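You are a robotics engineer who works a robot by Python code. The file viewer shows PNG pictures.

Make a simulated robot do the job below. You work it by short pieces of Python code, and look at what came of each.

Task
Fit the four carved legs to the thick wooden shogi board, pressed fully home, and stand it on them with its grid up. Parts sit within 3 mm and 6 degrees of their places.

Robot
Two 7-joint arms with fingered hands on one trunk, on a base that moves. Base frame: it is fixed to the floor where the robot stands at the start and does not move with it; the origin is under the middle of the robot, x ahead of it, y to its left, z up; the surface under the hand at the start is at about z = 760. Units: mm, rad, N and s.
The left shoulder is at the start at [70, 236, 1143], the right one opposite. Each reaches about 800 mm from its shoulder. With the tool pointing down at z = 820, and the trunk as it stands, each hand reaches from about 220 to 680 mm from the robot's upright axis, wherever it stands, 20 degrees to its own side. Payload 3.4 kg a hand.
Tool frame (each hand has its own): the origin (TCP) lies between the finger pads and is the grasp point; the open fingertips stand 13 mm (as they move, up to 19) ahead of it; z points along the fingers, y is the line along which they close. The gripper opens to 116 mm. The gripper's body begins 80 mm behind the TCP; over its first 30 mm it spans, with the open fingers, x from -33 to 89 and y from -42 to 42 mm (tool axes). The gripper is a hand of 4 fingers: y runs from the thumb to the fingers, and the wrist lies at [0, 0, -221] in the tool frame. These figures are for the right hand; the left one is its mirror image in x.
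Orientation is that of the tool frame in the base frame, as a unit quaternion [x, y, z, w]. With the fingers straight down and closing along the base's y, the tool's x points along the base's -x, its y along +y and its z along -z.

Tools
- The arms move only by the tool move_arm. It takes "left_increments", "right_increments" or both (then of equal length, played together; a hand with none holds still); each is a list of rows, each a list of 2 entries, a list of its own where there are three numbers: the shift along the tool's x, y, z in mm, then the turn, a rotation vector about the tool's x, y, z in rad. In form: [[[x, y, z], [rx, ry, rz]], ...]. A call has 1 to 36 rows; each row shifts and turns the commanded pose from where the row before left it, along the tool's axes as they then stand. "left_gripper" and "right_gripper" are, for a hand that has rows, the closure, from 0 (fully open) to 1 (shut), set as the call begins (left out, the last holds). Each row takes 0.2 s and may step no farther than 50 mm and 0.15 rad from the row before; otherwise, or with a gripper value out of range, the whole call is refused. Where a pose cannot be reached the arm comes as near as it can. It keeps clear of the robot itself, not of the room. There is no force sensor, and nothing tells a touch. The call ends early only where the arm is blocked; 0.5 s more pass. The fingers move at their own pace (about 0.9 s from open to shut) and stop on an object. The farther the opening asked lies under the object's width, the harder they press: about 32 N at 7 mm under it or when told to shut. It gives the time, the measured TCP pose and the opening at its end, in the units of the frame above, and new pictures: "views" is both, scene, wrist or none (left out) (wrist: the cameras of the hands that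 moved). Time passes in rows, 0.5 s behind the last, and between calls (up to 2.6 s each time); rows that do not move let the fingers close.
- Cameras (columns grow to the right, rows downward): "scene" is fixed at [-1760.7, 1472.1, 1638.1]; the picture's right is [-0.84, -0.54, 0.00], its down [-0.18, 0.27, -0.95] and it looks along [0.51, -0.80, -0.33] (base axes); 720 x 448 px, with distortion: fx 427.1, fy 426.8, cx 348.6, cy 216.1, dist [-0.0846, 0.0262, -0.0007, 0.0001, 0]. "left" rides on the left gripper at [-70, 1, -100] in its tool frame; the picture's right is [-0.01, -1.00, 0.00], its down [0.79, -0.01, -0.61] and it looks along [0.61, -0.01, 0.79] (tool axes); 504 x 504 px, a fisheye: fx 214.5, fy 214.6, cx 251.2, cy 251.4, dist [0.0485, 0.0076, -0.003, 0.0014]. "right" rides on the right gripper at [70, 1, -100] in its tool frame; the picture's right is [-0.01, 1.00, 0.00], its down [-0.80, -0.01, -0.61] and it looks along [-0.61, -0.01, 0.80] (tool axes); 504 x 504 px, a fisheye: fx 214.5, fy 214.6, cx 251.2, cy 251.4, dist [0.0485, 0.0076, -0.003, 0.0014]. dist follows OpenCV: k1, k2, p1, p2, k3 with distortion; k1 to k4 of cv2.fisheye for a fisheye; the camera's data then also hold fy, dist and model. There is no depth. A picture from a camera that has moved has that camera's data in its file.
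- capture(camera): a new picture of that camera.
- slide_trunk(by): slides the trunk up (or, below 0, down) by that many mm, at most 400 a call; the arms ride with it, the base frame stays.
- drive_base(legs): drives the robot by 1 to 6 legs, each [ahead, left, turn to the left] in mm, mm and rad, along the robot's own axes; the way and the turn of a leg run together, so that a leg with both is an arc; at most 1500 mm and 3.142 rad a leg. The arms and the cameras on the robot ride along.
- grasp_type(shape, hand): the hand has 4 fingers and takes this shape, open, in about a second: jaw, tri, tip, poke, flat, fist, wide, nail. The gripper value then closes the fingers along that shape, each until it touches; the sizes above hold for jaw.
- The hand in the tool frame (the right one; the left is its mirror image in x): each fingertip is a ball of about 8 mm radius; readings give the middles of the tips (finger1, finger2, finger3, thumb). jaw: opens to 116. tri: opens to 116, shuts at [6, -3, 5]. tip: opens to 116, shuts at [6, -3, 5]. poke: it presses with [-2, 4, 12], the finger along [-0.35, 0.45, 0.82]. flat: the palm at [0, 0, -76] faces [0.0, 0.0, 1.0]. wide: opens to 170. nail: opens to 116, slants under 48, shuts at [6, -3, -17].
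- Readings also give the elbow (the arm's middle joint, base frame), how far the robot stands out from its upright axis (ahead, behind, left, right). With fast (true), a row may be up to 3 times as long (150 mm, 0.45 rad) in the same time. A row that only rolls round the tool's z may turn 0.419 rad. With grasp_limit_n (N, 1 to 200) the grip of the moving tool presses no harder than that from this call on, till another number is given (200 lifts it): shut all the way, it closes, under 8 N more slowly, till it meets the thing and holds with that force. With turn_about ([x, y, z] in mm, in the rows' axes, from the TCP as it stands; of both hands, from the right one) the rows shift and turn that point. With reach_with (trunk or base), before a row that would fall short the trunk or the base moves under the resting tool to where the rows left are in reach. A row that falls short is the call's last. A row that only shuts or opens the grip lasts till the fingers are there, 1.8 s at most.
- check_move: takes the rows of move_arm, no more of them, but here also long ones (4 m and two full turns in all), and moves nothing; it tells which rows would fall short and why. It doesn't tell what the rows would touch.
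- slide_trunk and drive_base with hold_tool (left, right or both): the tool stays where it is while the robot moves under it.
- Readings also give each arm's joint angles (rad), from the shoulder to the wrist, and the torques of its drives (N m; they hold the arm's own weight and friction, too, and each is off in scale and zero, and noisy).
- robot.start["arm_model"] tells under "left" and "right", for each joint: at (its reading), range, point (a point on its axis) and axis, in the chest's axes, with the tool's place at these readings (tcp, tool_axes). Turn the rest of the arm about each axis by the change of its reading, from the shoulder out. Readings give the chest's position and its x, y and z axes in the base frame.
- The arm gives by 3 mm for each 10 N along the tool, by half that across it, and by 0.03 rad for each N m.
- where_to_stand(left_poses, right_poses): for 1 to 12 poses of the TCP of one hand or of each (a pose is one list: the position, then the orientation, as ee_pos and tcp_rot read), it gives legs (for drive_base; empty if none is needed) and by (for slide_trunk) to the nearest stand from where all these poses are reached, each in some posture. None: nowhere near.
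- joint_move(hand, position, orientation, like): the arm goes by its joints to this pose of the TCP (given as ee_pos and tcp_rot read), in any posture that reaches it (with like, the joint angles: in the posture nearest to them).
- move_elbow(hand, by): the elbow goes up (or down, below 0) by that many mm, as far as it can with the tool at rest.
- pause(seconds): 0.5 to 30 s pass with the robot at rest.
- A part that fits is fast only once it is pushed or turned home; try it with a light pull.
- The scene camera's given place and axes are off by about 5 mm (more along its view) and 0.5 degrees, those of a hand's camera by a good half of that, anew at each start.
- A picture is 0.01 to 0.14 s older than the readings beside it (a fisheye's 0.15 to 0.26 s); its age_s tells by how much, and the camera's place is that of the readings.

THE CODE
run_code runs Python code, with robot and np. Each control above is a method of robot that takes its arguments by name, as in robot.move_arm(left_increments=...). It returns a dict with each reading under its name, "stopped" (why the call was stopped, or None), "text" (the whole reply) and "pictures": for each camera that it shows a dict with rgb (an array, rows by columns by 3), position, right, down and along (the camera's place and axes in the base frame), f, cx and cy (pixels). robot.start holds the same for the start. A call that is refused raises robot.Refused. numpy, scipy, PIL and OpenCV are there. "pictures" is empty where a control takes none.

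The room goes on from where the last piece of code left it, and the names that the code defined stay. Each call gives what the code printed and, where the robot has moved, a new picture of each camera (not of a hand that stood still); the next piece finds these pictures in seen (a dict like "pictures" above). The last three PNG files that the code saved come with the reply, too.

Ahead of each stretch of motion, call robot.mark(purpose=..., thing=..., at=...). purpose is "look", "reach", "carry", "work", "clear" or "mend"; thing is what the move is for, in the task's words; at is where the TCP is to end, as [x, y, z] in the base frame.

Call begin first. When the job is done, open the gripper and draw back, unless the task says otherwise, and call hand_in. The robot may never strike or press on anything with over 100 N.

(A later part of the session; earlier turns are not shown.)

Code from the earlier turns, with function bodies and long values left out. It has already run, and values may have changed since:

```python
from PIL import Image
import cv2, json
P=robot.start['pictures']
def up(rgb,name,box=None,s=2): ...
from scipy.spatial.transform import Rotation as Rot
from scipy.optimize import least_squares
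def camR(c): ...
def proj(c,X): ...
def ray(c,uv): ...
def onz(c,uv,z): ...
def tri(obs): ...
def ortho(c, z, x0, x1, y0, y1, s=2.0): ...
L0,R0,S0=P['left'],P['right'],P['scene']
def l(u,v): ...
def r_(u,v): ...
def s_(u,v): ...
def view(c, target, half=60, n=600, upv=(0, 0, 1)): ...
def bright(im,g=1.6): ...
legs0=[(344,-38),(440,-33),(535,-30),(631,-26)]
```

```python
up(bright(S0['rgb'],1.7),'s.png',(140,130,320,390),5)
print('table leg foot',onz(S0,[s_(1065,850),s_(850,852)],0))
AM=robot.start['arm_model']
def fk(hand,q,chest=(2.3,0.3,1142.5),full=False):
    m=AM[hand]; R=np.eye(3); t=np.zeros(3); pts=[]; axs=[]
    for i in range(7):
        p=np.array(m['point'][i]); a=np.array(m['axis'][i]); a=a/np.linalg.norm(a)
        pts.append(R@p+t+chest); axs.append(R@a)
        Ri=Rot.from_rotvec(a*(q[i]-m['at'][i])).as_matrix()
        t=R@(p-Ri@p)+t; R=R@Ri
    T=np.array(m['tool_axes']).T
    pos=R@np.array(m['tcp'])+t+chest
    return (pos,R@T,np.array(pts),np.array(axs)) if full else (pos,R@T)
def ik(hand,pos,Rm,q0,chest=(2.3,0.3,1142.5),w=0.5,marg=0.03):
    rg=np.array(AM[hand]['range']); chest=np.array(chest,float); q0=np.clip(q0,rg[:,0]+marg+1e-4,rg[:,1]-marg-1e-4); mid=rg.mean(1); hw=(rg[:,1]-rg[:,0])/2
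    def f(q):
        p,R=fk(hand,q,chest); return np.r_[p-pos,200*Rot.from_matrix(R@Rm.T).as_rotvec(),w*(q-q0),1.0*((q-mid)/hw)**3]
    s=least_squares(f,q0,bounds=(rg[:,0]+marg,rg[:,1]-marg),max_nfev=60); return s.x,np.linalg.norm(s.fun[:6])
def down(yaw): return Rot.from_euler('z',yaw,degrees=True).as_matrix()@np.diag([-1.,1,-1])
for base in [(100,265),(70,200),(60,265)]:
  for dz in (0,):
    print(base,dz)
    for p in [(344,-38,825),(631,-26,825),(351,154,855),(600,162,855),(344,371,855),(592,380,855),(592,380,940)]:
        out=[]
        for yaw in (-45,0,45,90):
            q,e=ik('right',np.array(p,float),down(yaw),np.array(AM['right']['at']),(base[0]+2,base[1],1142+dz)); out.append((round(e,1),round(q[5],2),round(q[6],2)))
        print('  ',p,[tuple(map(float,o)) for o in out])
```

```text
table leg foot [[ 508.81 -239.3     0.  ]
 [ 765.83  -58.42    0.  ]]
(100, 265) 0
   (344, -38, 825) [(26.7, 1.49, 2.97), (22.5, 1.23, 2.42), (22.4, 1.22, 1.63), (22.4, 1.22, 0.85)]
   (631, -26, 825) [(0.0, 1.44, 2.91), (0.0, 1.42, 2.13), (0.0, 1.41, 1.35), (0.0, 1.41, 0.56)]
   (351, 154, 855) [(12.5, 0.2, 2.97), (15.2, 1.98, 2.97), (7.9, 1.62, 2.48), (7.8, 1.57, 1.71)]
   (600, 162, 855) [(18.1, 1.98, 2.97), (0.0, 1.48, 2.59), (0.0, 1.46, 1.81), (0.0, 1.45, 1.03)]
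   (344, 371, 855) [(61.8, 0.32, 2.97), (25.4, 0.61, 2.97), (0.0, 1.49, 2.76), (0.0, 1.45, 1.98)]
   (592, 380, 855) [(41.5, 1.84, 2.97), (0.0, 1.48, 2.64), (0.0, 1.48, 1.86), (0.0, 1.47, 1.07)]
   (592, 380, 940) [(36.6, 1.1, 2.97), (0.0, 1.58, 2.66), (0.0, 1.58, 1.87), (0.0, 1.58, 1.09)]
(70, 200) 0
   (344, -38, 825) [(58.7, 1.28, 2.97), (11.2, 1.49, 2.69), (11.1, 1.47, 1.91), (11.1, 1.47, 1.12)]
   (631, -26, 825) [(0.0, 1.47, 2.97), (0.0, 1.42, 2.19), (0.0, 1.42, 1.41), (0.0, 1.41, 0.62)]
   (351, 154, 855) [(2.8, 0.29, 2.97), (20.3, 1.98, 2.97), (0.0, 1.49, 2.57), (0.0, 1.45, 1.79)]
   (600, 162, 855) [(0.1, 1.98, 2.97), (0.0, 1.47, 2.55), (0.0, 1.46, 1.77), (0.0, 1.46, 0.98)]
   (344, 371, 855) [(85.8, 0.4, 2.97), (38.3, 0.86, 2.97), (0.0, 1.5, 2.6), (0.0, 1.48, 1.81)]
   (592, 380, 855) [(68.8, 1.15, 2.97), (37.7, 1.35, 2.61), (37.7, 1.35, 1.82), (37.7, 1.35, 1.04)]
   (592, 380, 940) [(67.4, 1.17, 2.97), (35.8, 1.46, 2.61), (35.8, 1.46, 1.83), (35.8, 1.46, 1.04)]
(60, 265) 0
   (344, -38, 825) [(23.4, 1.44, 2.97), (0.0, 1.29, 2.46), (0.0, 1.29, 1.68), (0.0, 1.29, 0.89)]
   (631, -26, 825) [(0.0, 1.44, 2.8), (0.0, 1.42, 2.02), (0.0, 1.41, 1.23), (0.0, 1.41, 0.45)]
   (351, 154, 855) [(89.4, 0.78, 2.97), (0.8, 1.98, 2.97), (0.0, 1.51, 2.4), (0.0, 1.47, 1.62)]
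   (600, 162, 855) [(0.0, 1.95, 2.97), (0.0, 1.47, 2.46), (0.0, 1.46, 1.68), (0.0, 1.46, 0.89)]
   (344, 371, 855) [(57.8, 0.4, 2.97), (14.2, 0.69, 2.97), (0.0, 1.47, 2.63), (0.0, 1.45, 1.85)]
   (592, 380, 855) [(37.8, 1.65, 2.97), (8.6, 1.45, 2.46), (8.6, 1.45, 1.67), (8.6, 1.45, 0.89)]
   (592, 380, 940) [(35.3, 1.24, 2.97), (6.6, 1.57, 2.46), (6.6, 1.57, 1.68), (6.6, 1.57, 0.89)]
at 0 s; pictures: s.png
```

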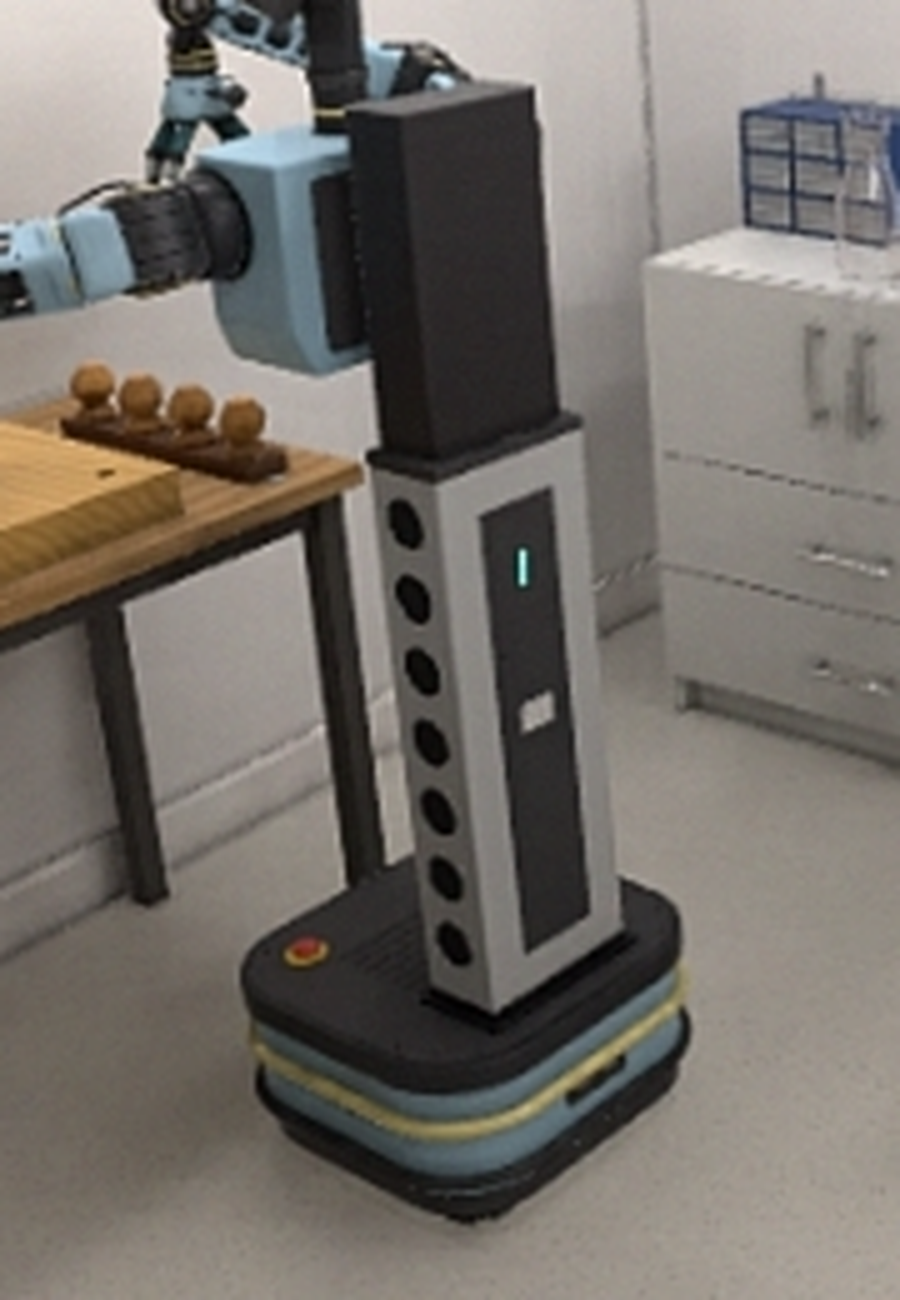

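```python
def s2(u,v): return ((u+.5)/5-.5+140,(v+.5)/5-.5+130)
def ony(c,uv,y):
    r=ray(c,uv); t=(y-c['position'][1])/r[:,1]; return c['position']+r*t[:,None]
print('column',ony(S0,[s2(428,990),s2(495,1012),s2(372,465),s2(440,485)],110)); print('chest',ony(S0,[s2(200,160),s2(218,320),s2(240,355),s2(325,372)],115))
print('base',onz(S0,[s2(243,965),s2(300,910),s2(400,860),s2(680,915)],260))
def Ry(d): return Rot.from_euler('y',d,degrees=True).as_matrix()
def Rz(d): return Rot.from_euler('z',d,degrees=True).as_matrix()
def Rx(d): return Rot.from_euler('x',d,degrees=True).as_matrix()
SIDE={'right':np.array([[-1.,0,0],[0,0,1],[0,1,0]]).T,'left':np.array([[1.,0,0],[0,0,1],[0,-1,0]]).T}
def flip_path(hand,psi1=20,psi2=-20,far=530,stand=400,endx=430):
    sg=1 if hand=='left' else -1; y=267+sg*141; out=[]
    R1=Rz(sg*psi1)@SIDE[hand]; R2=Rz(sg*psi2)@SIDE[hand]
    for th in range(0,91,15):
        piv=far+(stand-28-far)*min(1,th/60); out.append((np.array([piv,y,760])+Ry(th)@np.array([-334,0,28]),Ry(th)@R1))
    for th in (90,105,120,135,150,165,180):
        out.append((np.array([stand+(endx-stand)*(th-90)/90,y,950 if th<150 else 950-(th-135)/45*97]),Ry(th)@R2))
    return out
for base in [(40,345)]:
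  ch=(base[0]+2,base[1],1142)
  for p in [(344,-38,825),(631,-26,825),(351,154,855),(600,162,855),(344,371,855),(592,380,855),(592,380,940)]:
        out=[]
        for yaw in (0,45,90,135):
            q,e=ik('right',np.array(p,float),down(yaw),np.array(AM['right']['at']),ch); out.append((round(e,1),round(q[5],2),round(q[6],2)))
        print('  ',p,[tuple(map(float,o)) for o in out])
  for hand in ('right','left'):
    rng=np.random.default_rng(0); rg=np.array(AM[hand]['range']); path=flip_path(hand); sols=[]
    for k in range(12):
        q,e=ik(hand,*path[0],rng.uniform(rg[:,0],rg[:,1]),ch,w=0.01)
        if e<1 and all(np.abs(q-s).max()>.4 for s in sols): sols.append(q)
    for q in sols:
        tr=[]
        for p,Rm in path:
            q,e=ik(hand,p,Rm,q,ch); tr.append(np.r_[q,e,fk(hand,q,ch,True)[2][3]])
        tr=np.array(tr); print(hand,'maxerr',tr[:,7].max()); print(tr[[0,3,6,7,10,13]])
```

```text
column [[ -47.05  110.    246.82]
 [-157.62  110.    259.06]
 [ -55.93  110.    888.43]
 [-158.61  110.    887.09]]
chest [[ 164.43  115.   1187.16]
 [ 167.89  115.   1011.9 ]
 [ 136.9   115.    977.59]
 [  -3.18  115.    982.09]]
base [[ 154.79  208.9   260.  ]
 [ 196.46   92.29  260.  ]
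 [ 186.71  -57.02  260.  ]
 [-195.2  -155.87  260.  ]]
   (344, -38, 825) [(0.0, 1.23, 2.13), (0.0, 1.22, 1.35), (0.0, 1.22, 0.56), (0.0, 1.22, -0.22)]
   (631, -26, 825) [(0.0, 1.42, 1.74), (0.0, 1.41, 0.95), (0.0, 1.41, 0.16), (0.0, 1.41, -0.62)]
   (351, 154, 855) [(0.0, 1.53, 2.86), (0.0, 1.5, 2.08), (0.0, 1.48, 1.3), (0.0, 1.48, 0.52)]
   (600, 162, 855) [(0.0, 1.47, 2.28), (0.0, 1.46, 1.5), (0.0, 1.46, 0.71), (0.0, 1.46, -0.07)]
   (344, 371, 855) [(21.5, 1.98, 2.97), (0.0, 1.47, 2.57), (0.0, 1.43, 1.79), (0.0, 1.42, 1.0)]
   (592, 380, 855) [(0.0, 1.48, 2.44), (0.0, 1.47, 1.65), (0.0, 1.47, 0.87), (0.0, 1.47, 0.08)]
   (592, 380, 940) [(0.0, 1.59, 2.46), (0.0, 1.59, 1.67), (0.0, 1.59, 0.89), (0.0, 1.59, 0.1)]
right maxerr 62.60007724807508
[[  -0.17    1.45   -1.36    1.81    0.35    1.22   -0.07    0.    104.76 -160.11 1082.23]
 [   0.31    2.47   -1.51    2.48    0.18    1.32    1.12   29.1    49.81  -84.22 1329.6 ]
 [   0.06    2.21   -0.35    2.05    0.28    1.22    2.74    0.01  125.99 -117.16 1298.74]
 [   0.24    1.25   -0.86    1.62    0.07    1.47    2.51    0.01  152.93 -143.94 1041.85]
 [   1.33    1.44   -2.15    1.82    0.44    1.26    2.97    0.06  161.69 -160.01 1113.13]
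 [   1.37    1.22   -2.54    1.82    0.94    1.11    2.97   62.6   211.16 -142.88 1096.91]]
right maxerr 53.77968538460696
[[  -1.01    0.31    0.39    1.81   -0.96    1.57    0.96    0.    -94.26   14.77  981.69]
 [  -1.09    0.22    1.1     2.48   -0.71    1.76    2.48   29.09 -116.5    23.26 1008.92]
 [  -1.12    1.53    1.04    1.94   -0.21    1.28    2.97   53.78  128.11 -165.97 1135.37]
 [  -1.12    2.21    0.      1.76    0.77    1.66    1.91   24.59  267.89 -111.3  1187.45]
 [  -1.12    2.13    0.      1.82    0.89    1.52    2.63    1.09  252.08 -123.33 1179.77]
 [  -1.12    2.37   -0.21    1.98    1.25    1.33    2.97   46.2   292.93  -87.38 1200.33]]
right maxerr 86.08701261203
[[   2.61    1.71    2.18    1.81    0.29    1.21   -0.03    0.     92.34 -159.48 1081.48]
 [   2.78    0.55    1.91    2.48    0.51    1.5     0.63   29.14  194.33  -58.85 1343.08]
 [   2.67    0.02    2.49    2.05    1.04    1.82    2.02    0.01  251.76   86.49 1376.01]
 [   2.09    0.26    2.54    1.99    1.19    1.98    1.55   86.09  346.15   21.31 1250.14]
 [   2.07    0.24    2.54    2.04    1.38    1.98    2.38   60.95  349.14   27.37 1248.22]
 [   1.71    0.05    2.54    1.89    1.72    1.98    2.97   51.75  381.62   78.67 1157.7 ]]
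right maxerr 29.131088738941994
[[  -0.95    0.18    0.48    1.81    2.08   -1.68   -2.12    0.    -92.45   45.78  965.18]
 [  -0.88    0.12    1.11    2.48    2.37   -1.91   -0.5    29.13  -89.68   50.97  960.36]
 [   0.05    1.05    0.35    2.05    2.35   -1.52    0.63    0.    142.11 -133.48 1015.4 ]
 [  -0.15    0.5     0.19    1.62    2.43   -1.7     0.04    0.01  101.52  -26.37  902.45]
 [  -0.29    0.42    0.33    1.82    2.29   -1.49    0.88    0.     65.    -10.84  898.12]
 [  -0.32    0.46    0.25    1.7     2.09   -1.39    1.49    0.     60.25  -18.99  903.18]]
left maxerr 105.34085280223762
[[  -0.12    1.18   -1.4     2.02    0.41    0.76   -0.27    0.     97.64  822.13 1011.47]
 [   0.5     1.64   -1.64    2.48    0.15    0.79    1.1   105.34  111.5   855.39 1133.46]
 [  -0.27    2.34    0.18    2.28    0.59    0.77    2.68    0.01  187.64  774.22 1320.97]
 [  -1.12    2.54    0.15    2.04    1.12    1.38    1.69   42.91  325.46  732.76 1216.16]
 [  -1.12    2.54    0.13    2.14    1.35    1.32    2.31   25.19  325.19  733.26 1215.94]
 [  -1.12    2.54    0.12    2.16    1.51    1.      2.97   54.9   325.03  733.54 1215.81]]
left maxerr 105.34098227391618
[[  -0.66    1.04   -0.76    2.02   -0.04    0.72    0.09    0.     29.87  807.02 1007.73]
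 [   0.45    1.64   -1.58    2.48    0.15    0.79    1.09  105.34  112.5   855.39 1133.94]
 [  -0.27    2.34    0.18    2.28    0.59    0.77    2.68    0.01  187.64  774.24 1320.95]
 [  -1.12    2.54    0.15    2.04    1.12    1.38    1.69   42.91  325.46  732.76 1216.16]
 [  -1.12    2.54    0.13    2.14    1.35    1.32    2.31   25.19  325.19  733.26 1215.94]
 [  -1.12    2.54    0.12    2.16    1.51    1.      2.97   54.9   325.03  733.54 1215.81]]
left maxerr 144.62907568015078
[[   2.66    2.03    2.16    2.02    0.15    0.72   -0.06    0.     56.94  815.68 1009.5 ]
 [   2.59    1.45    2.54    2.48    0.29    0.81    0.96  105.34  138.07  853.95 1145.59]
 [   2.6    -0.37    2.54    2.23    1.4     1.98    1.97   74.16  263.65  496.39 1353.49]
 [   1.97   -0.37    2.54    1.97    1.67    1.98    1.71  144.63  357.67  496.45 1223.41]
 [   2.01   -0.37    2.54    2.04    1.81    1.98    2.6   127.79  354.59  496.45 1232.34]
 [   1.59   -0.37    2.54    1.81    2.04    1.98    2.97  101.9   369.88  496.5  1124.04]]
left maxerr 105.26901734681347
[[  -1.06    0.22   -0.01    2.02    1.99   -1.19   -2.24    0.01 -109.74  640.87  986.41]
 [  -1.12    0.81    0.19    2.48    2.38   -1.02   -1.18  105.27  -45.76  781.47 1035.46]
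 [   0.57    1.05   -0.37    2.28    2.13   -1.05    0.88    0.    209.83  812.78 1035.4 ]
 [  -0.14    0.38   -0.15    1.83    2.27   -1.33   -0.03    0.    101.62  677.67  885.2 ]
 [  -0.3     0.32   -0.05    2.03    2.07   -1.12    0.84    0.     60.67  664.07  884.79]
 [  -0.31    0.37   -0.12    1.91    1.9    -0.99    1.53    0.     57.83  676.54  889.73]]
at 0 s; pictures: none, as the robot has not moved
```

```python
robot.mark(purpose="reach",thing="the carved legs in their rack",at=[521,220,1089])
res=robot.drive_base(legs=[[45,345,0]]); print(res['text'])
L1=robot.capture(camera='left')['pictures']['left']; R1=robot.capture(camera='right')['pictures']['right']
up(L1['rgb'],'l.png',None,2); up(R1['rgb'],'r.png',None,2)
```

```text
t: 2.8
left_ee_pos: [488.7, 602.8, 1016.0]
left_tcp_rot: [0.003, 1.0, -0.001, 0.0]
left_width: 116.0
left_shape: jaw
left_fingertips: [[-18.5, 65.8, 5.0], [19.1, 66.5, 5.0], [19.7, -66.1, 5.0], [-18.6, -65.5, 4.8]]
left_joint angles: [1.274, 0.974, -0.911, 1.911, -1.597, 2.011, -0.695]
left_joint torques: [7.43, 0.51, 6.41, 0.88, 0.07, -0.08, 0.09]
left_elbow: [287.4, 796.2, 1110.1]
right_ee_pos: [523.1, 221.3, 1089.4]
right_tcp_rot: [0.002, 1.0, -0.001, -0.002]
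right_width: 115.6
right_shape: jaw
right_fingertips: [[18.8, 66.0, 4.8], [-18.5, 66.6, 4.4], [-18.7, -65.5, 4.5], [18.0, -66.9, 4.8]]
right_joint angles: [1.672, 0.529, -1.18, 1.566, -1.478, 2.012, 2.644]
right_joint torques: [9.76, -1.32, 4.98, 0.72, 0.09, -0.04, 0.18]
right_elbow: [364.6, -5.2, 1177.0]
trunk travel left (down, up): [-650.0, 290.0]
robot x, y, heading: [47.9, 343.7, -0.003]
stands out: [537.0, 263.0, 527.0, 424.0]
chest position: [49.3, 347.2, 1142.5]
chest axes: [[1.0, -0.003, -0.0031], [0.003, 1.0, -0.0012], [0.0031, 0.0012, 1.0]]
at 3 s; pictures: scene, right, left, l.png, r.png
```

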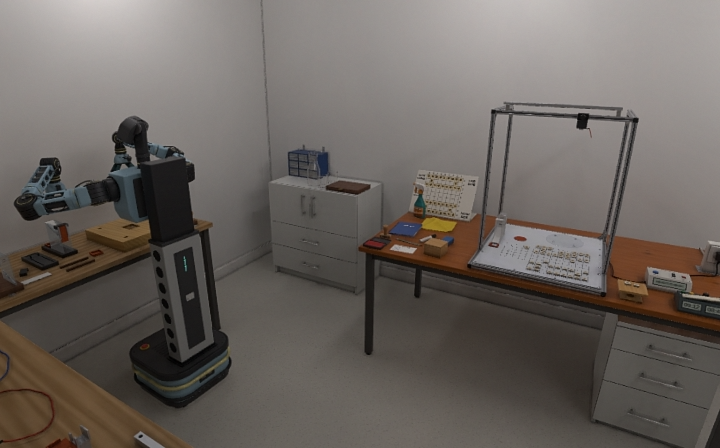

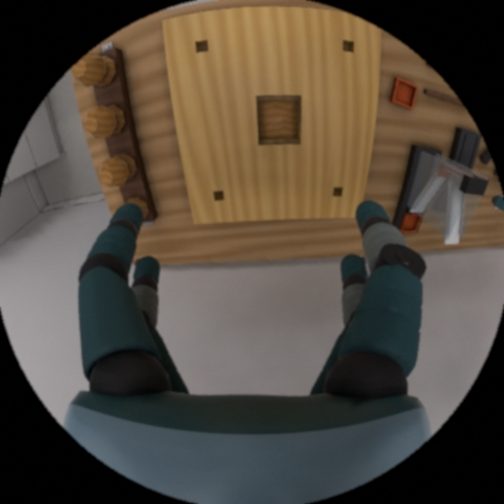

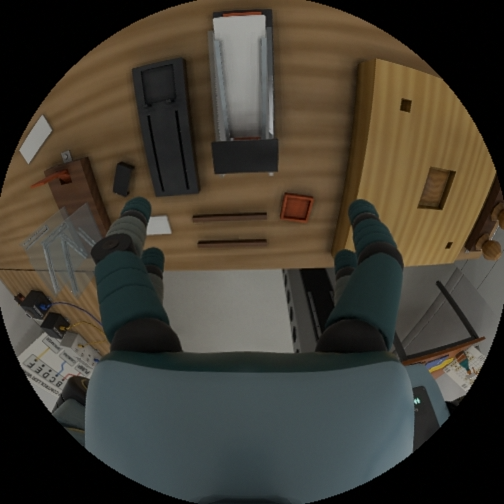

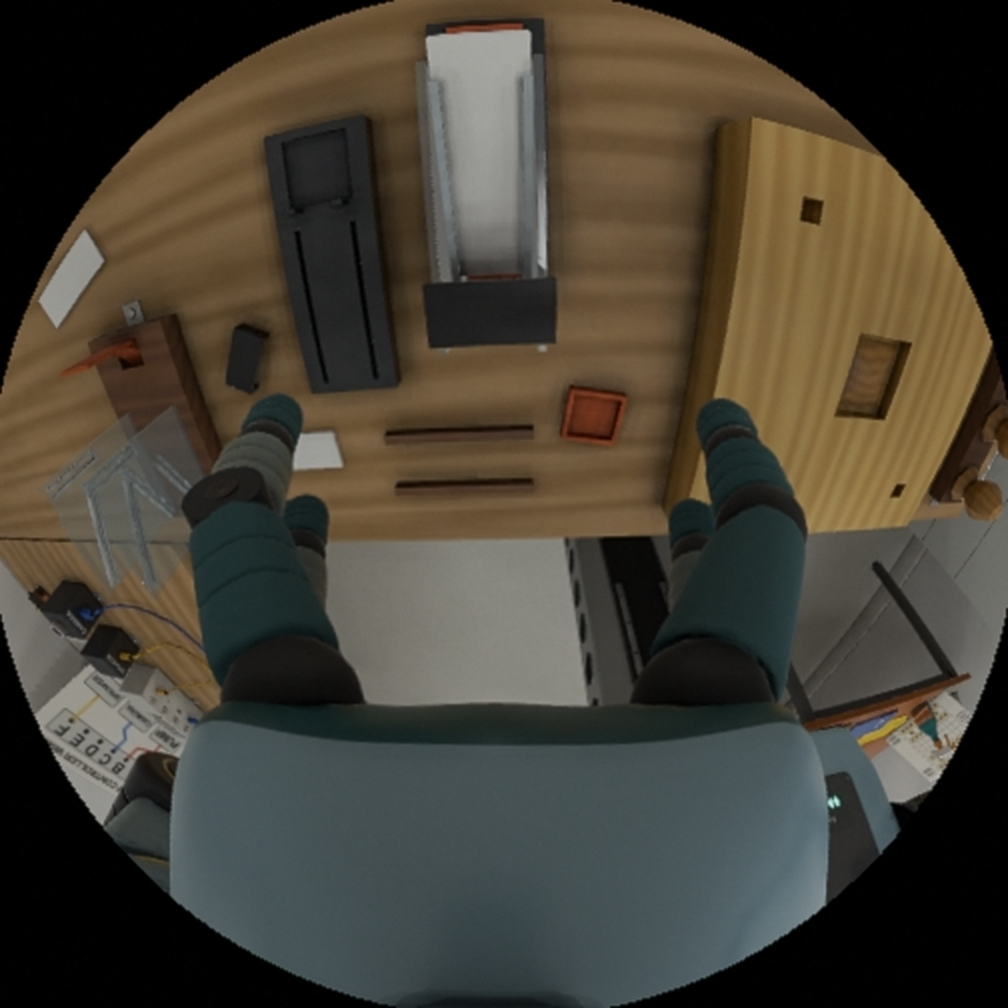

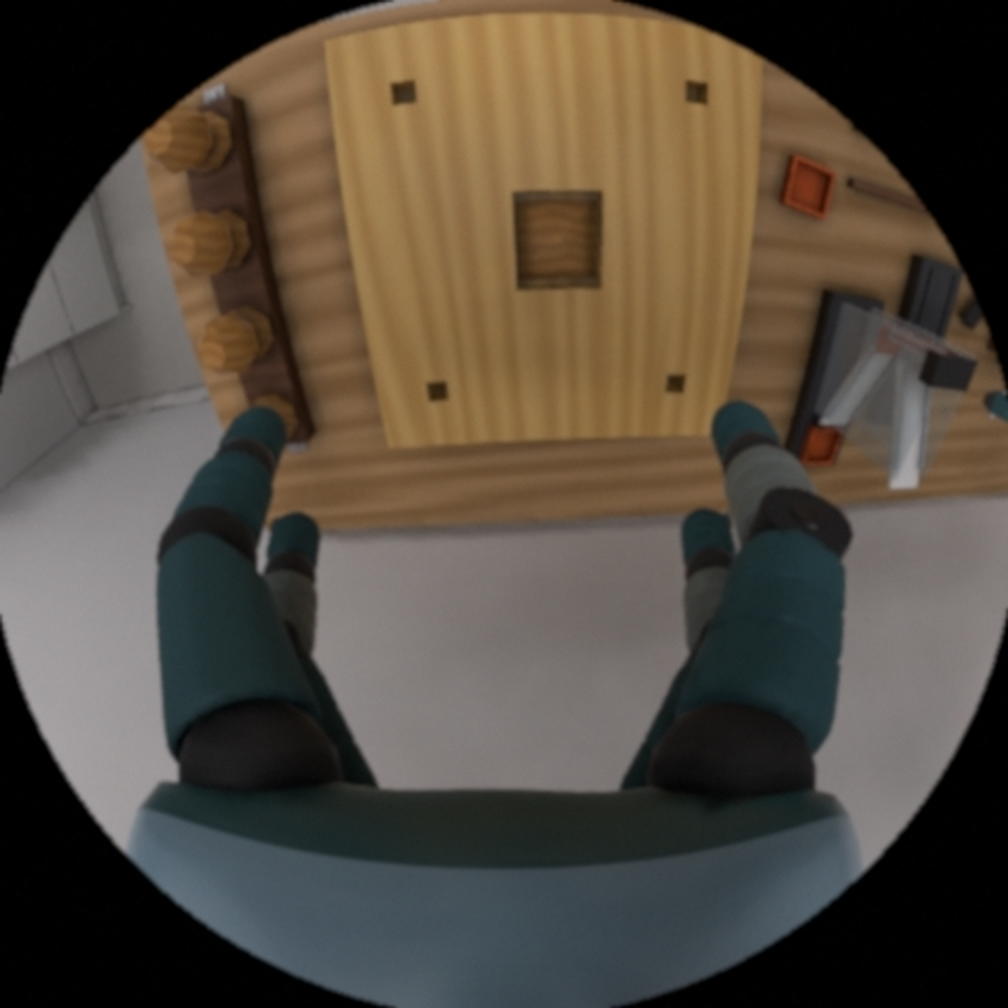

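```python
from scipy.ndimage import map_coordinates, gaussian_filter
PICS={'L0':(L0,'left'),'R0':(R0,'right'),'L1':(L1,'left'),'R1':(R1,'right')}
CAL={'left':np.zeros(6),'right':np.zeros(6)}
def corr(c,d):
    Rc=camR(c); c2=dict(c); c2['position']=c['position']+Rc.T@d[:3]
    Rn=Rot.from_rotvec(np.array(d[3:6])*1e-3).as_matrix()@Rc; c2['right'],c2['down'],c2['along']=Rn; return c2
# board params: cx,cy,yaw(deg),ztop,holeA,holeB,hole half,L/2,W/2,hesoA,hesoB,ztable
BP=np.array([472,267,2.0,817,124,108.7,9,182,165,39,34,760.])
def rect(cx,cy,a,b,z,n,trim=0.2):
    out=[]; c=np.array([[a,b],[-a,b],[-a,-b],[a,-b]],float)+[cx,cy]
    for i in range(4):
        p,q=c[i],c[(i+1)%4]; t=(q-p)/np.linalg.norm(q-p)
        for s in np.linspace(trim,1-trim,n): out.append([*(p+s*(q-p)),z,*t,0])
    return out
def board_edges(B,holes=(0,1,2,3)):
    E=[]
    for k,(sx,sy) in enumerate([(-1,-1),(1,-1),(-1,1),(1,1)]):
        if k in holes: E+=rect(sx*B[4],sy*B[5],B[6],B[6],0,4,0.3)
    E+=rect(0,0,B[7],B[8],0,24,0.03); E+=rect(0,0,B[9],B[10],0,6,0.15)
    E=np.array(E); R=Rz(B[2]); return E[:,:3]@R.T+[B[0],B[1],B[3]],E[:,3:]@R.T
def holepos(B,k):
    sx,sy=[(-1,-1),(1,-1),(-1,1),(1,1)][k]; return Rz(B[2])@np.array([sx*B[4],sy*B[5],0])+[B[0],B[1],B[3]]
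def fingermask(c):
    im=gaussian_filter(c['rgb'].astype(float),(1,1,0)); m=(im[...,0]<im[...,1]*0.9)
    yy,xx=np.mgrid[:504,:504]; m&=im.sum(2)>40; m|=np.hypot(xx-251.3,yy-251.4)>249
    return cv2.dilate(m.astype('u1'),np.ones((7,7),'u1'))>0
def find_edges(c,X,T,rng=3.0,minG=3.0,mask=None,sig=0.6):
    im=gaussian_filter(c['rgb'].astype(float),(sig,sig,0))
    p=proj(c,X); t=proj(c,X+T*0.5)-p; t/=np.linalg.norm(t,axis=1)[:,None]+1e-9; n=np.c_[-t[:,1],t[:,0]]
    s=np.arange(-rng-1,rng+1.01,0.125); prof=0
    for dt in (-1,0,1):
        pts=p[:,None]+s[None,:,None]*n[:,None]+dt*t[:,None]
        prof=prof+np.stack([map_coordinates(im[...,k],[pts[...,1],pts[...,0]],order=3,mode='nearest') for k in range(3)],-1)/3
    g=np.linalg.norm(prof[:,8:]-prof[:,:-8],axis=2)/np.sqrt(3); sm=s[4:-4]
    k=(g*np.exp(-0.5*(sm/(1.3*rng))**2)).argmax(1)
    for _ in range(10):
        i=np.arange(len(k)); k=np.clip(k+(g[i,np.minimum(k+1,len(sm)-1)]>g[i,k]).astype(int)-(g[i,np.maximum(k-1,0)]>g[i,k]),0,len(sm)-1)
    G=g[np.arange(len(k)),k]; ok=(G>minG)&(k>0)&(k<len(sm)-1)
    q=p+sm[k][:,None]*n; ok&=(q>2).all(1)&(q<501).all(1)
    if mask is not None: ok&=~mask[np.clip(q[:,1].astype(int),0,503),np.clip(q[:,0].astype(int),0,503)]
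    return q,n,ok,G
def overlay(c,X,box=None,s=3,col=(255,0,0),g=1.3,extra=None):
    im=bright(c['rgb'],g); box=box or (0,0,im.shape[1],im.shape[0]); im=np.array(Image.fromarray(im).crop(box).resize(((box[2]-box[0])*s,(box[3]-box[1])*s),Image.BICUBIC))
    for pts,cl in [(proj(c,X),col)]+([(extra,(0,255,0))] if extra is not None else []):
        for u,v in pts: cv2.circle(im,(int(round((u-box[0]+.5)*s-.5)),int(round((v-box[1]+.5)*s-.5))),1,cl,-1)
    return im
PN={}
def cam(name): c,h=PICS[name]; return corr(c,CAL[h]+PN.get(name,np.zeros(6)))
HOLES={}
def bundle(names,rngs=(5,3,2,1.5)):
    global BP
    for rg in rngs:
        obs={}
        for nme in names:
            X,T=board_edges(BP,HOLES.get(nme,(0,1,2,3))); obs[nme]=find_edges(cam(nme),X,T,rg,5,fingermask(PICS[nme][0]))
        def f(x):
            B=np.r_[x[:11],BP[11]]; cl={'left':x[11:17],'right':x[17:23]}; r=[]
            for i,nme in enumerate(names):
                c,h=PICS[nme]; pn=x[23+6*i:29+6*i]; q,n,ok,G=obs[nme]; X,_=board_edges(B,HOLES.get(nme,(0,1,2,3)))
                e=((proj(corr(c,cl[h]+pn),X[ok])-q[ok])*n[ok]).sum(1)/0.3
                r.append(np.sign(e)*np.sqrt(np.log1p(e**2))*0.6); r.append(pn/np.array([.3,.3,.3,1.5,1.5,1.5]))
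            r.append(x[11:23]/np.tile([2,2,2.5,4,4,4],2)); return np.concatenate(r)
        x0=np.r_[BP[:11],CAL['left'],CAL['right'],np.concatenate([PN.get(n_,np.zeros(6)) for n_ in names])]
        s=least_squares(f,x0,max_nfev=25); x=s.x; BP=np.r_[x[:11],BP[11]]; CAL['left']=x[11:17]; CAL['right']=x[17:23]
        for i,nme in enumerate(names): PN[nme]=x[23+6*i:29+6*i]
    sd=np.sqrt(np.diag(np.linalg.inv(s.jac.T@s.jac)))
    print('BP',BP,'\nsd',sd[:11]); print('CAL',CAL,sd[11:23])
    for nme in names:
        q,n,ok,G=obs[nme]; X,_=board_edges(BP,HOLES.get(nme,(0,1,2,3))); e=((proj(cam(nme),X[ok])-q[ok])*n[ok]).sum(1); print(nme,ok.sum(),'med',np.median(np.abs(e)).round(2),PN[nme])
bundle(list(PICS))
X,_=board_edges(BP)
Image.fromarray(np.vstack([np.hstack([overlay(cam('L0'),X,(100,0,400,260)),overlay(cam('R1'),X,(120,0,420,260))]),np.hstack([overlay(cam('L1'),X,(204,30,504,290)),overlay(cam('R0'),X,(204,20,504,280))])])).save('a.png')
```

```text
BP [471.84 266.54   2.29 818.32 126.06 110.24   8.96 182.49 167.06  39.91  34.72 760.  ] 
sd [1.6  1.47 0.1  1.7  0.24 0.21 0.08 0.34 0.28 0.15 0.16]
CAL {'left': array([ 0.91,  2.71, -4.58, -0.78, -0.82,  3.78]), 'right': array([ 0.93, -2.12,  5.27,  1.63, -0.43, -3.21])} [1.5  1.6  1.64 1.77 1.56 1.73 1.5  1.59 1.66 1.96 1.65 1.78]
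L0 147 med 0.13 [ 0.02  0.06  0.02 -0.04 -0.17  0.22]
R0 109 med 0.14 [-0.02  0.04 -0.01  0.57  0.37  0.24]
L1 103 med 0.13 [-0.    0.   -0.08 -0.06  0.05  0.31]
R1 159 med 0.12 [ 0.04 -0.09  0.08 -0.34 -0.43 -0.7 ]
at 3 s; pictures: a.png
```

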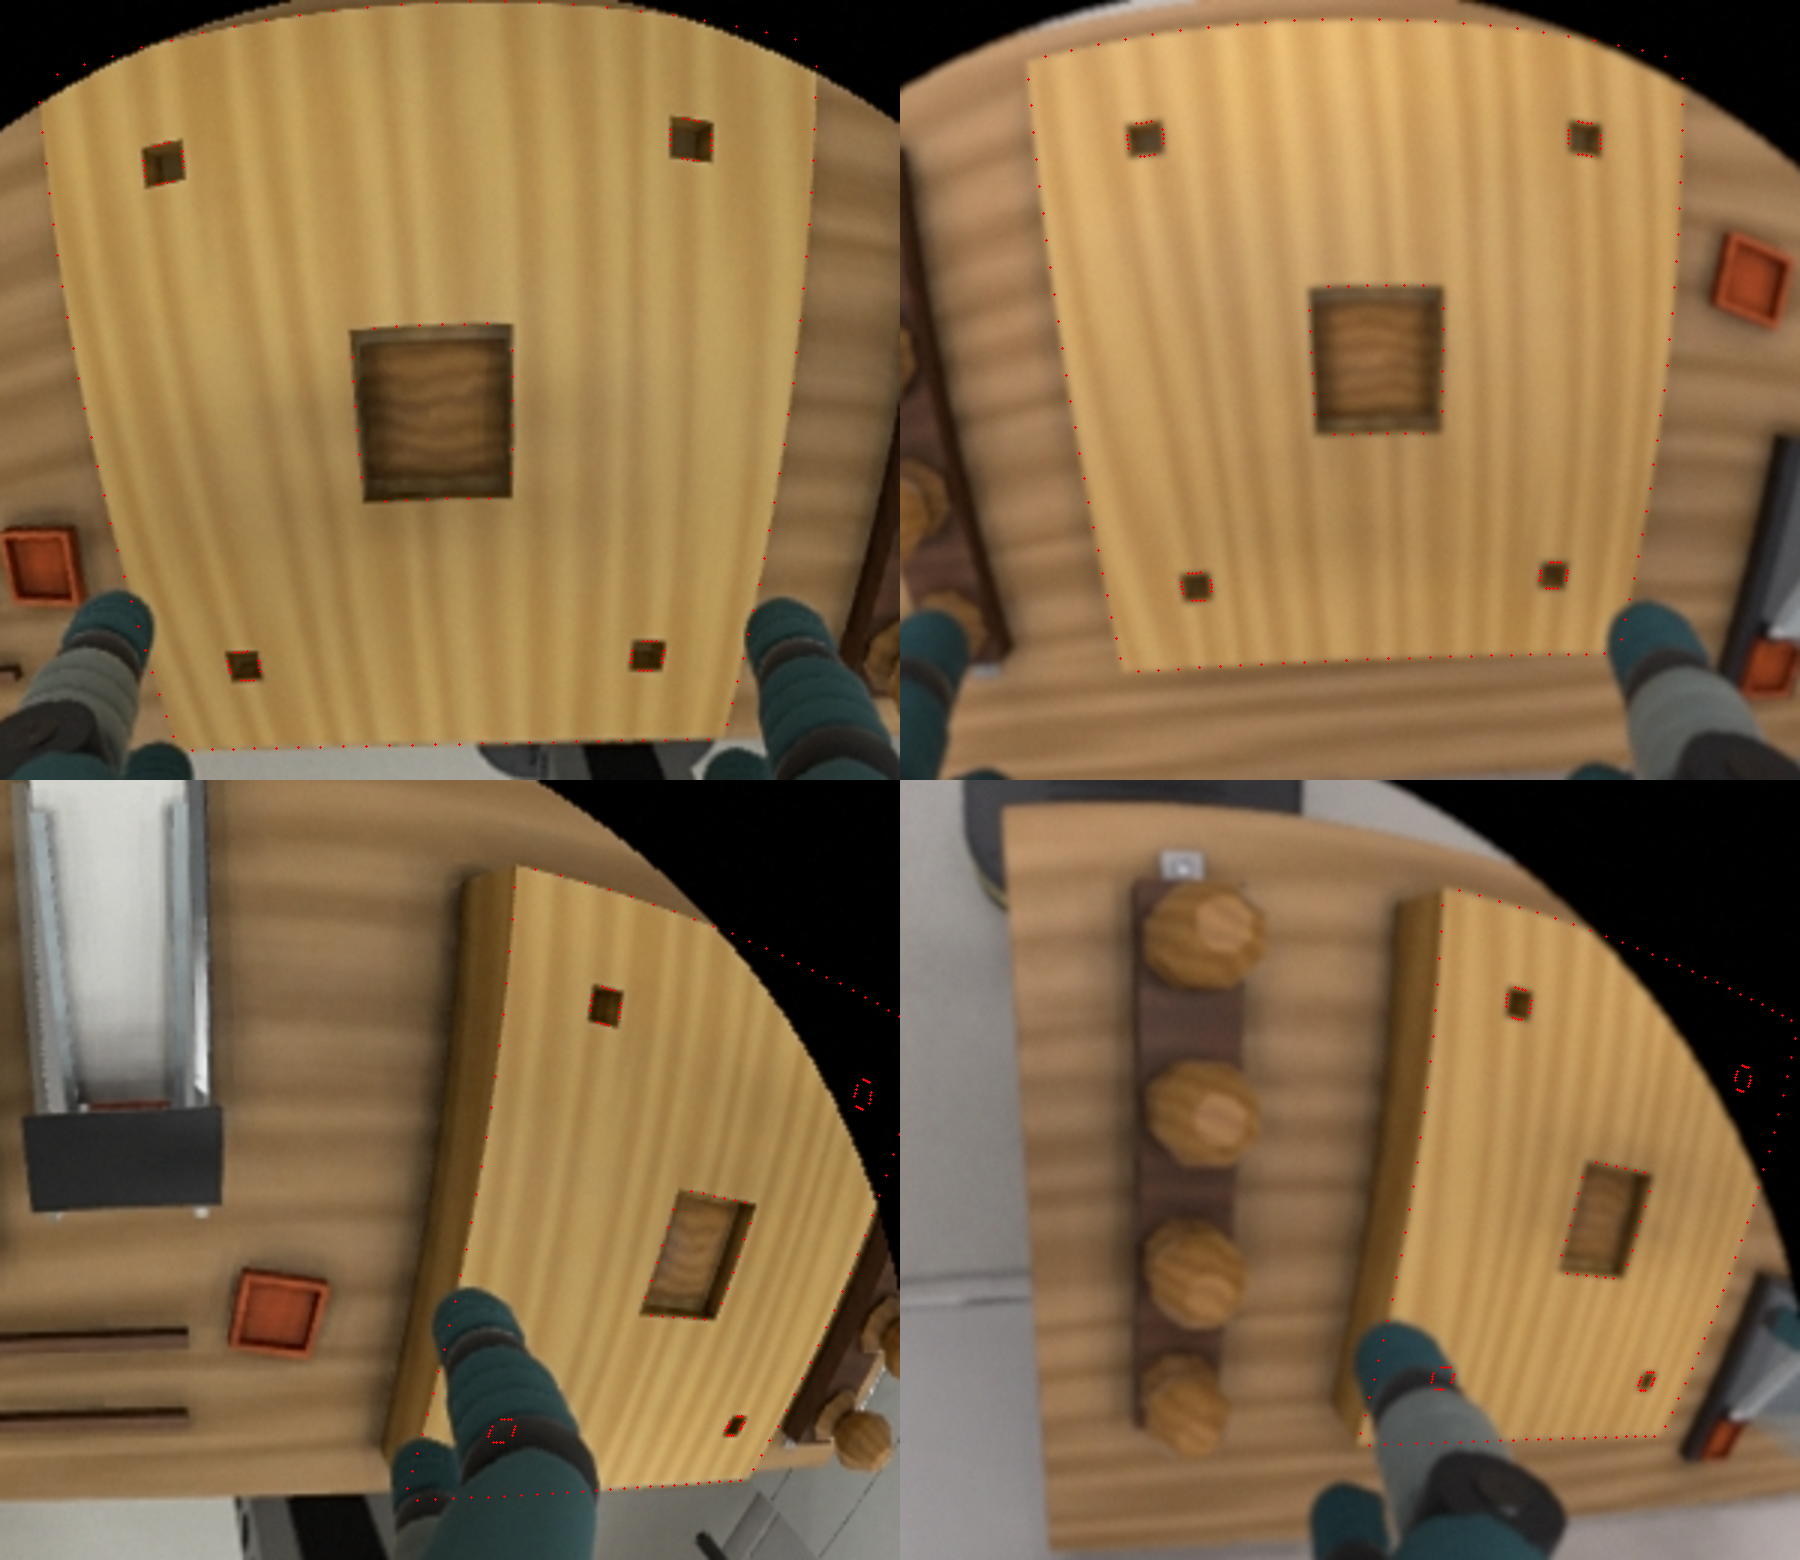

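```python
# leg model: rings (height over the shoulder, apothem)
PROF=np.array([[0,24.5],[4,24.5],[13,14],[24,25],[34,27],[48,22],[62,12.5]])
ANG=np.radians(22.5+45*np.arange(8)); VX=np.c_[np.cos(ANG),np.sin(ANG)]/np.cos(np.pi/8)
NA=np.radians(45*np.arange(8)); NX=np.c_[np.cos(NA),np.sin(NA)]
def leg_edges(PR,n=3):
    V=np.array([[[*(VX[k]*r),h] for k in range(8)] for h,r in PR]); m=len(PR)
    def fn(i,k):  # face between ring i,i+1, vertices k-1..k -> normal NX[k]
        if i<0: return np.array([0,0,-1.])
        if i>=m-1: return np.array([0,0,1.])
        dh=PR[i+1,0]-PR[i,0]; dr=PR[i+1,1]-PR[i,1]; v=np.r_[NX[k%8]*dh,-dr]; return v/np.linalg.norm(v)
    A=[];B=[];N1=[];N2=[];ring=[]
    for i in range(m):
        for k in range(8):
            A.append(V[i,k-1]);B.append(V[i,k]);N1.append(fn(i-1,k));N2.append(fn(i,k));ring.append(i)
            if i<m-1: A.append(V[i,k]);B.append(V[i+1,k]);N1.append(fn(i,k));N2.append(fn(i,k+1));ring.append(-1)
    A,B,N1,N2,ring=map(np.array,(A,B,N1,N2,ring)); s=(np.arange(n)+.75)/(n+.5)
    X=(A[:,None]+s[None,:,None]*(B-A)[:,None]).reshape(-1,3); T=np.repeat((B-A)/np.linalg.norm(B-A,axis=1)[:,None],n,0)
    return X,T,np.repeat(N1,n,0),np.repeat(N2,n,0),np.repeat(ring,n)
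def legR(p): return Rot.from_rotvec([np.radians(p[4]),np.radians(p[5]),0]).as_matrix()@Rz(p[3])
def leg_sel(PR,p,cpos,n=3,top=True):
    X,T,N1,N2,ring=leg_edges(PR,n); c=legR(p).T@(cpos-p[:3]); v=c-X; v/=np.linalg.norm(v,axis=1)[:,None]
    a=(N1*v).sum(1)>0; b=(N2*v).sum(1)>0; sel=(a!=b)
    if top: sel|=(ring==len(PR)-1)&(a|b)
    t=np.arange(1.5,90,1.); Q=X[:,None]+t[None,:,None]*v[:,None]
    ins=((Q[...,:2]@NX.T).max(-1)<np.interp(Q[...,2],PR[:,0],PR[:,1],left=-9,right=-9)-0.05).any(1)
    return np.where(sel&~ins)[0]
def leg_pts(PR,p,idx,n=3):
    X,T,*_=leg_edges(PR,n); R=legR(p); return X[idx]@R.T+p[:3],T[idx]@R.T
LEG=[np.array([x,y,786,yw,0,0.]) for (x,y),yw in zip([(344,-38),(440,-34),(535,-31),(631,-27)],(2,-12,30,20))]
def legshow(c,p,half=48,n=400,upv=(0,0,1),PR=None,g=1.5,pts=True,ctr=30):
    PR=PROF if PR is None else PR
    vc=view(c,p[:3]+legR(p)@[0,0,ctr],half,n,upv); im=bright(vc['rgb'],g)
    if pts:
        X,_=leg_pts(PR,p,leg_sel(PR,p,c['position'],5),5)
        for u,v in proj(vc,X): cv2.circle(im,(int(round(u)),int(round(v))),1,(255,0,0),-1)
    return im
def legsheet(names,name='a.png',idx=range(4)):
    Image.fromarray(np.vstack([np.hstack([legshow(cam(n_),LEG[i],upv=(1,0,0) if n_=='R0' else (0,0,1)) for i in idx]) for n_ in names])).save(name)
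legsheet(['R0','L0','R1'])
```

```text
at 3 s; pictures: a.png
```

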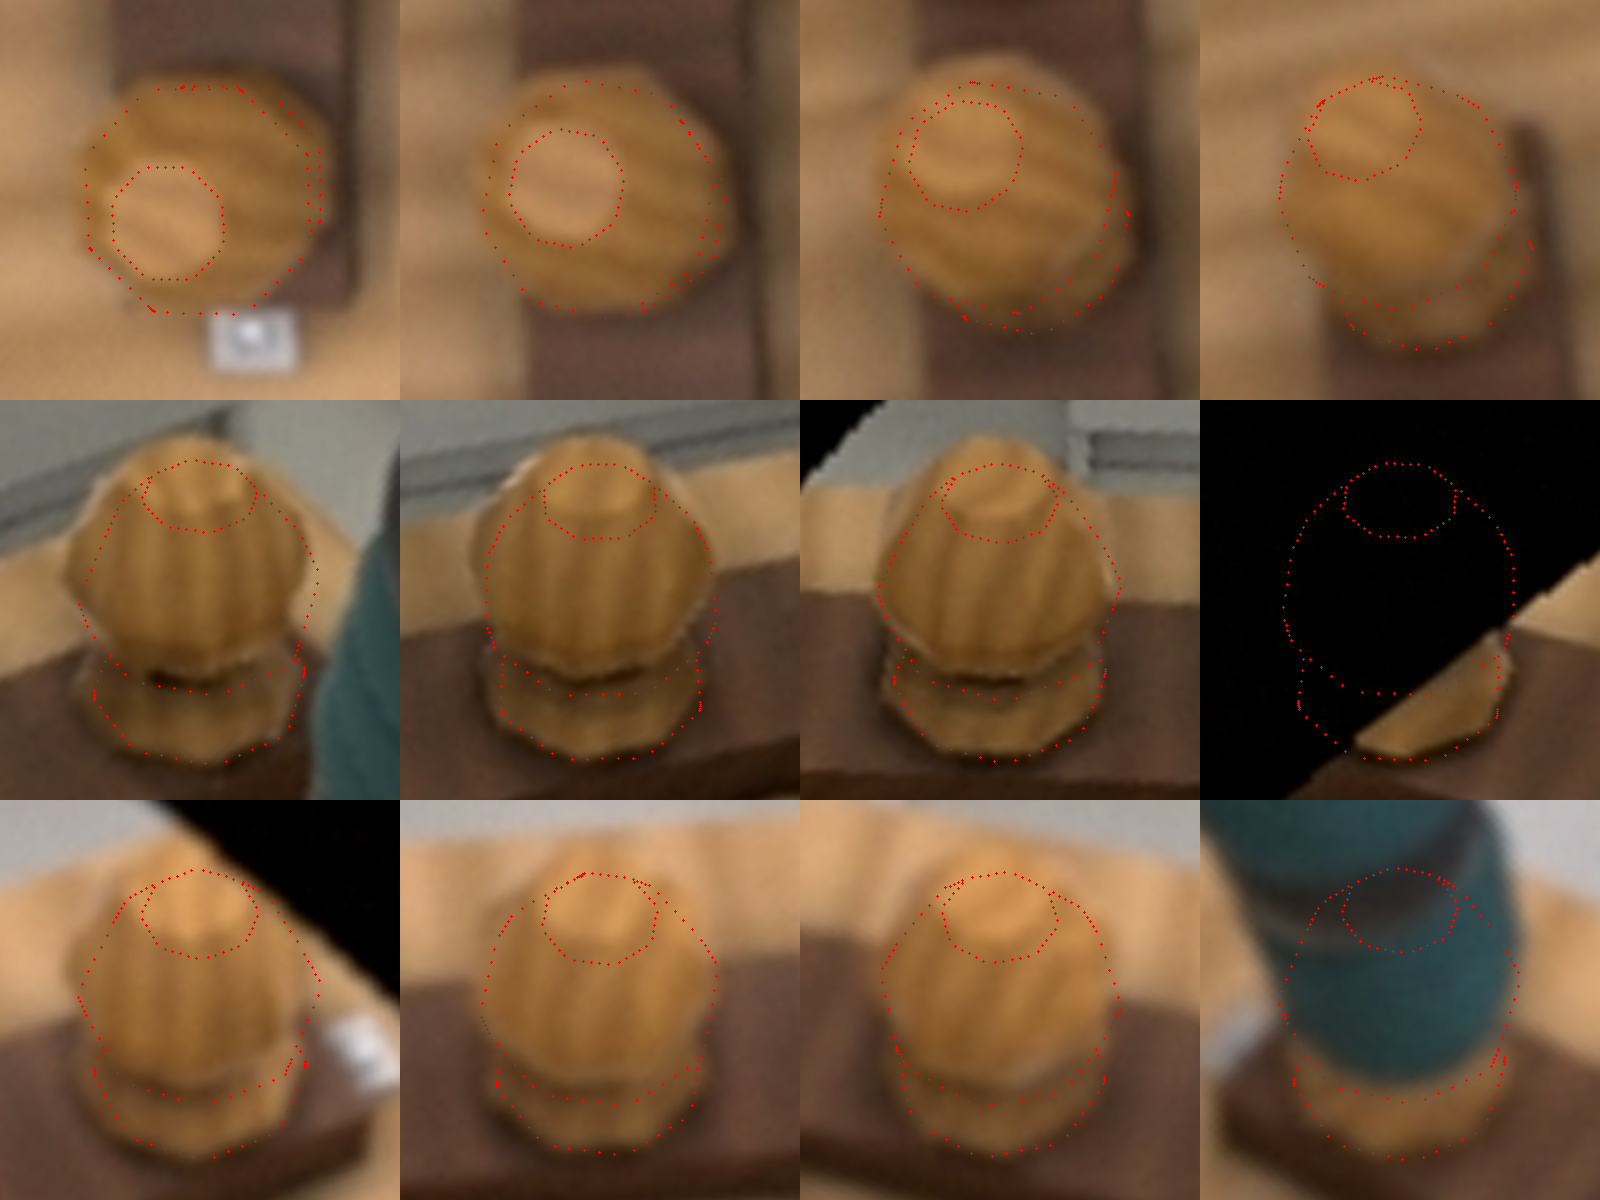

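```python
PROF=np.array([[0,25.5],[4,25.5],[14,15],[20,15],[30,23],[41,27.5],[55,23],[69,12.5]])
LEG=[np.array([x,y,786,yw,0,0.]) for (x,y),yw in zip([(347,-37),(442,-33.5),(536.5,-30),(632,-26)],(2,-12,30,20))]
def fit_legs(obs_names,rngs=(2.5,2,1.5,1.5)):
    # obs_names: list of (picture, leg index)
    global PROF
    PR0=PROF.copy()
    for rg in rngs:
        O=[]
        for nme,i in obs_names:
            c=cam(nme); idx=leg_sel(PROF,LEG[i],c['position']); X,T=leg_pts(PROF,LEG[i],idx); q,n,ok,G=find_edges(c,X,T,rg,2.0,fingermask(c))
            O.append((c,i,idx[ok],q[ok],n[ok],np.clip(G[ok]/8,.4,1)))
        def un(x):
            PR=PROF.copy(); PR.ravel()[1:]=x[13:]; return PR,[np.r_[x[3*i:3*i+2],x[12],x[3*i+2],0,0] for i in range(4)]
        def f(x):
            PR,Ls=un(x); r=[]
            for c,i,idx,q,n,w in O:
                e=((proj(c,leg_pts(PR,Ls[i],idx)[0])-q)*n).sum(1)/0.35; r.append(np.sign(e)*np.sqrt(np.log1p(e**2))*w)
            r.append((PR-PR0).ravel()/2.5); r.append((x[:12]-x0[:12])/10); return np.concatenate(r)
        x0=np.r_[np.concatenate([[p[0],p[1],p[3]] for p in LEG]),LEG[0][2],PROF.ravel()[1:]]
        s=least_squares(f,x0,max_nfev=15); PROF,Ls=un(s.x); LEG[:]=Ls
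    print(PROF.T); print(np.array(LEG))
fit_legs([('R0',0),('R0',1),('R0',2),('R0',3),('L0',0),('L0',1),('L0',2),('L0',3),('R1',0),('R1',1),('R1',2)])
legsheet(['R0','L0','R1'])
```

```text
[[ 0.    6.26 14.   20.   27.01 38.99 53.64 65.74]
 [26.46 26.17 15.   15.   25.12 27.79 22.35 12.89]]
[[346.57 -39.06 789.51   1.03   0.     0.  ]
 [441.64 -35.52 789.51   1.38   0.     0.  ]
 [536.55 -31.76 789.51  44.83   0.     0.  ]
 [631.51 -27.62 789.51   2.52   0.     0.  ]]
at 3 s; pictures: a.png
```

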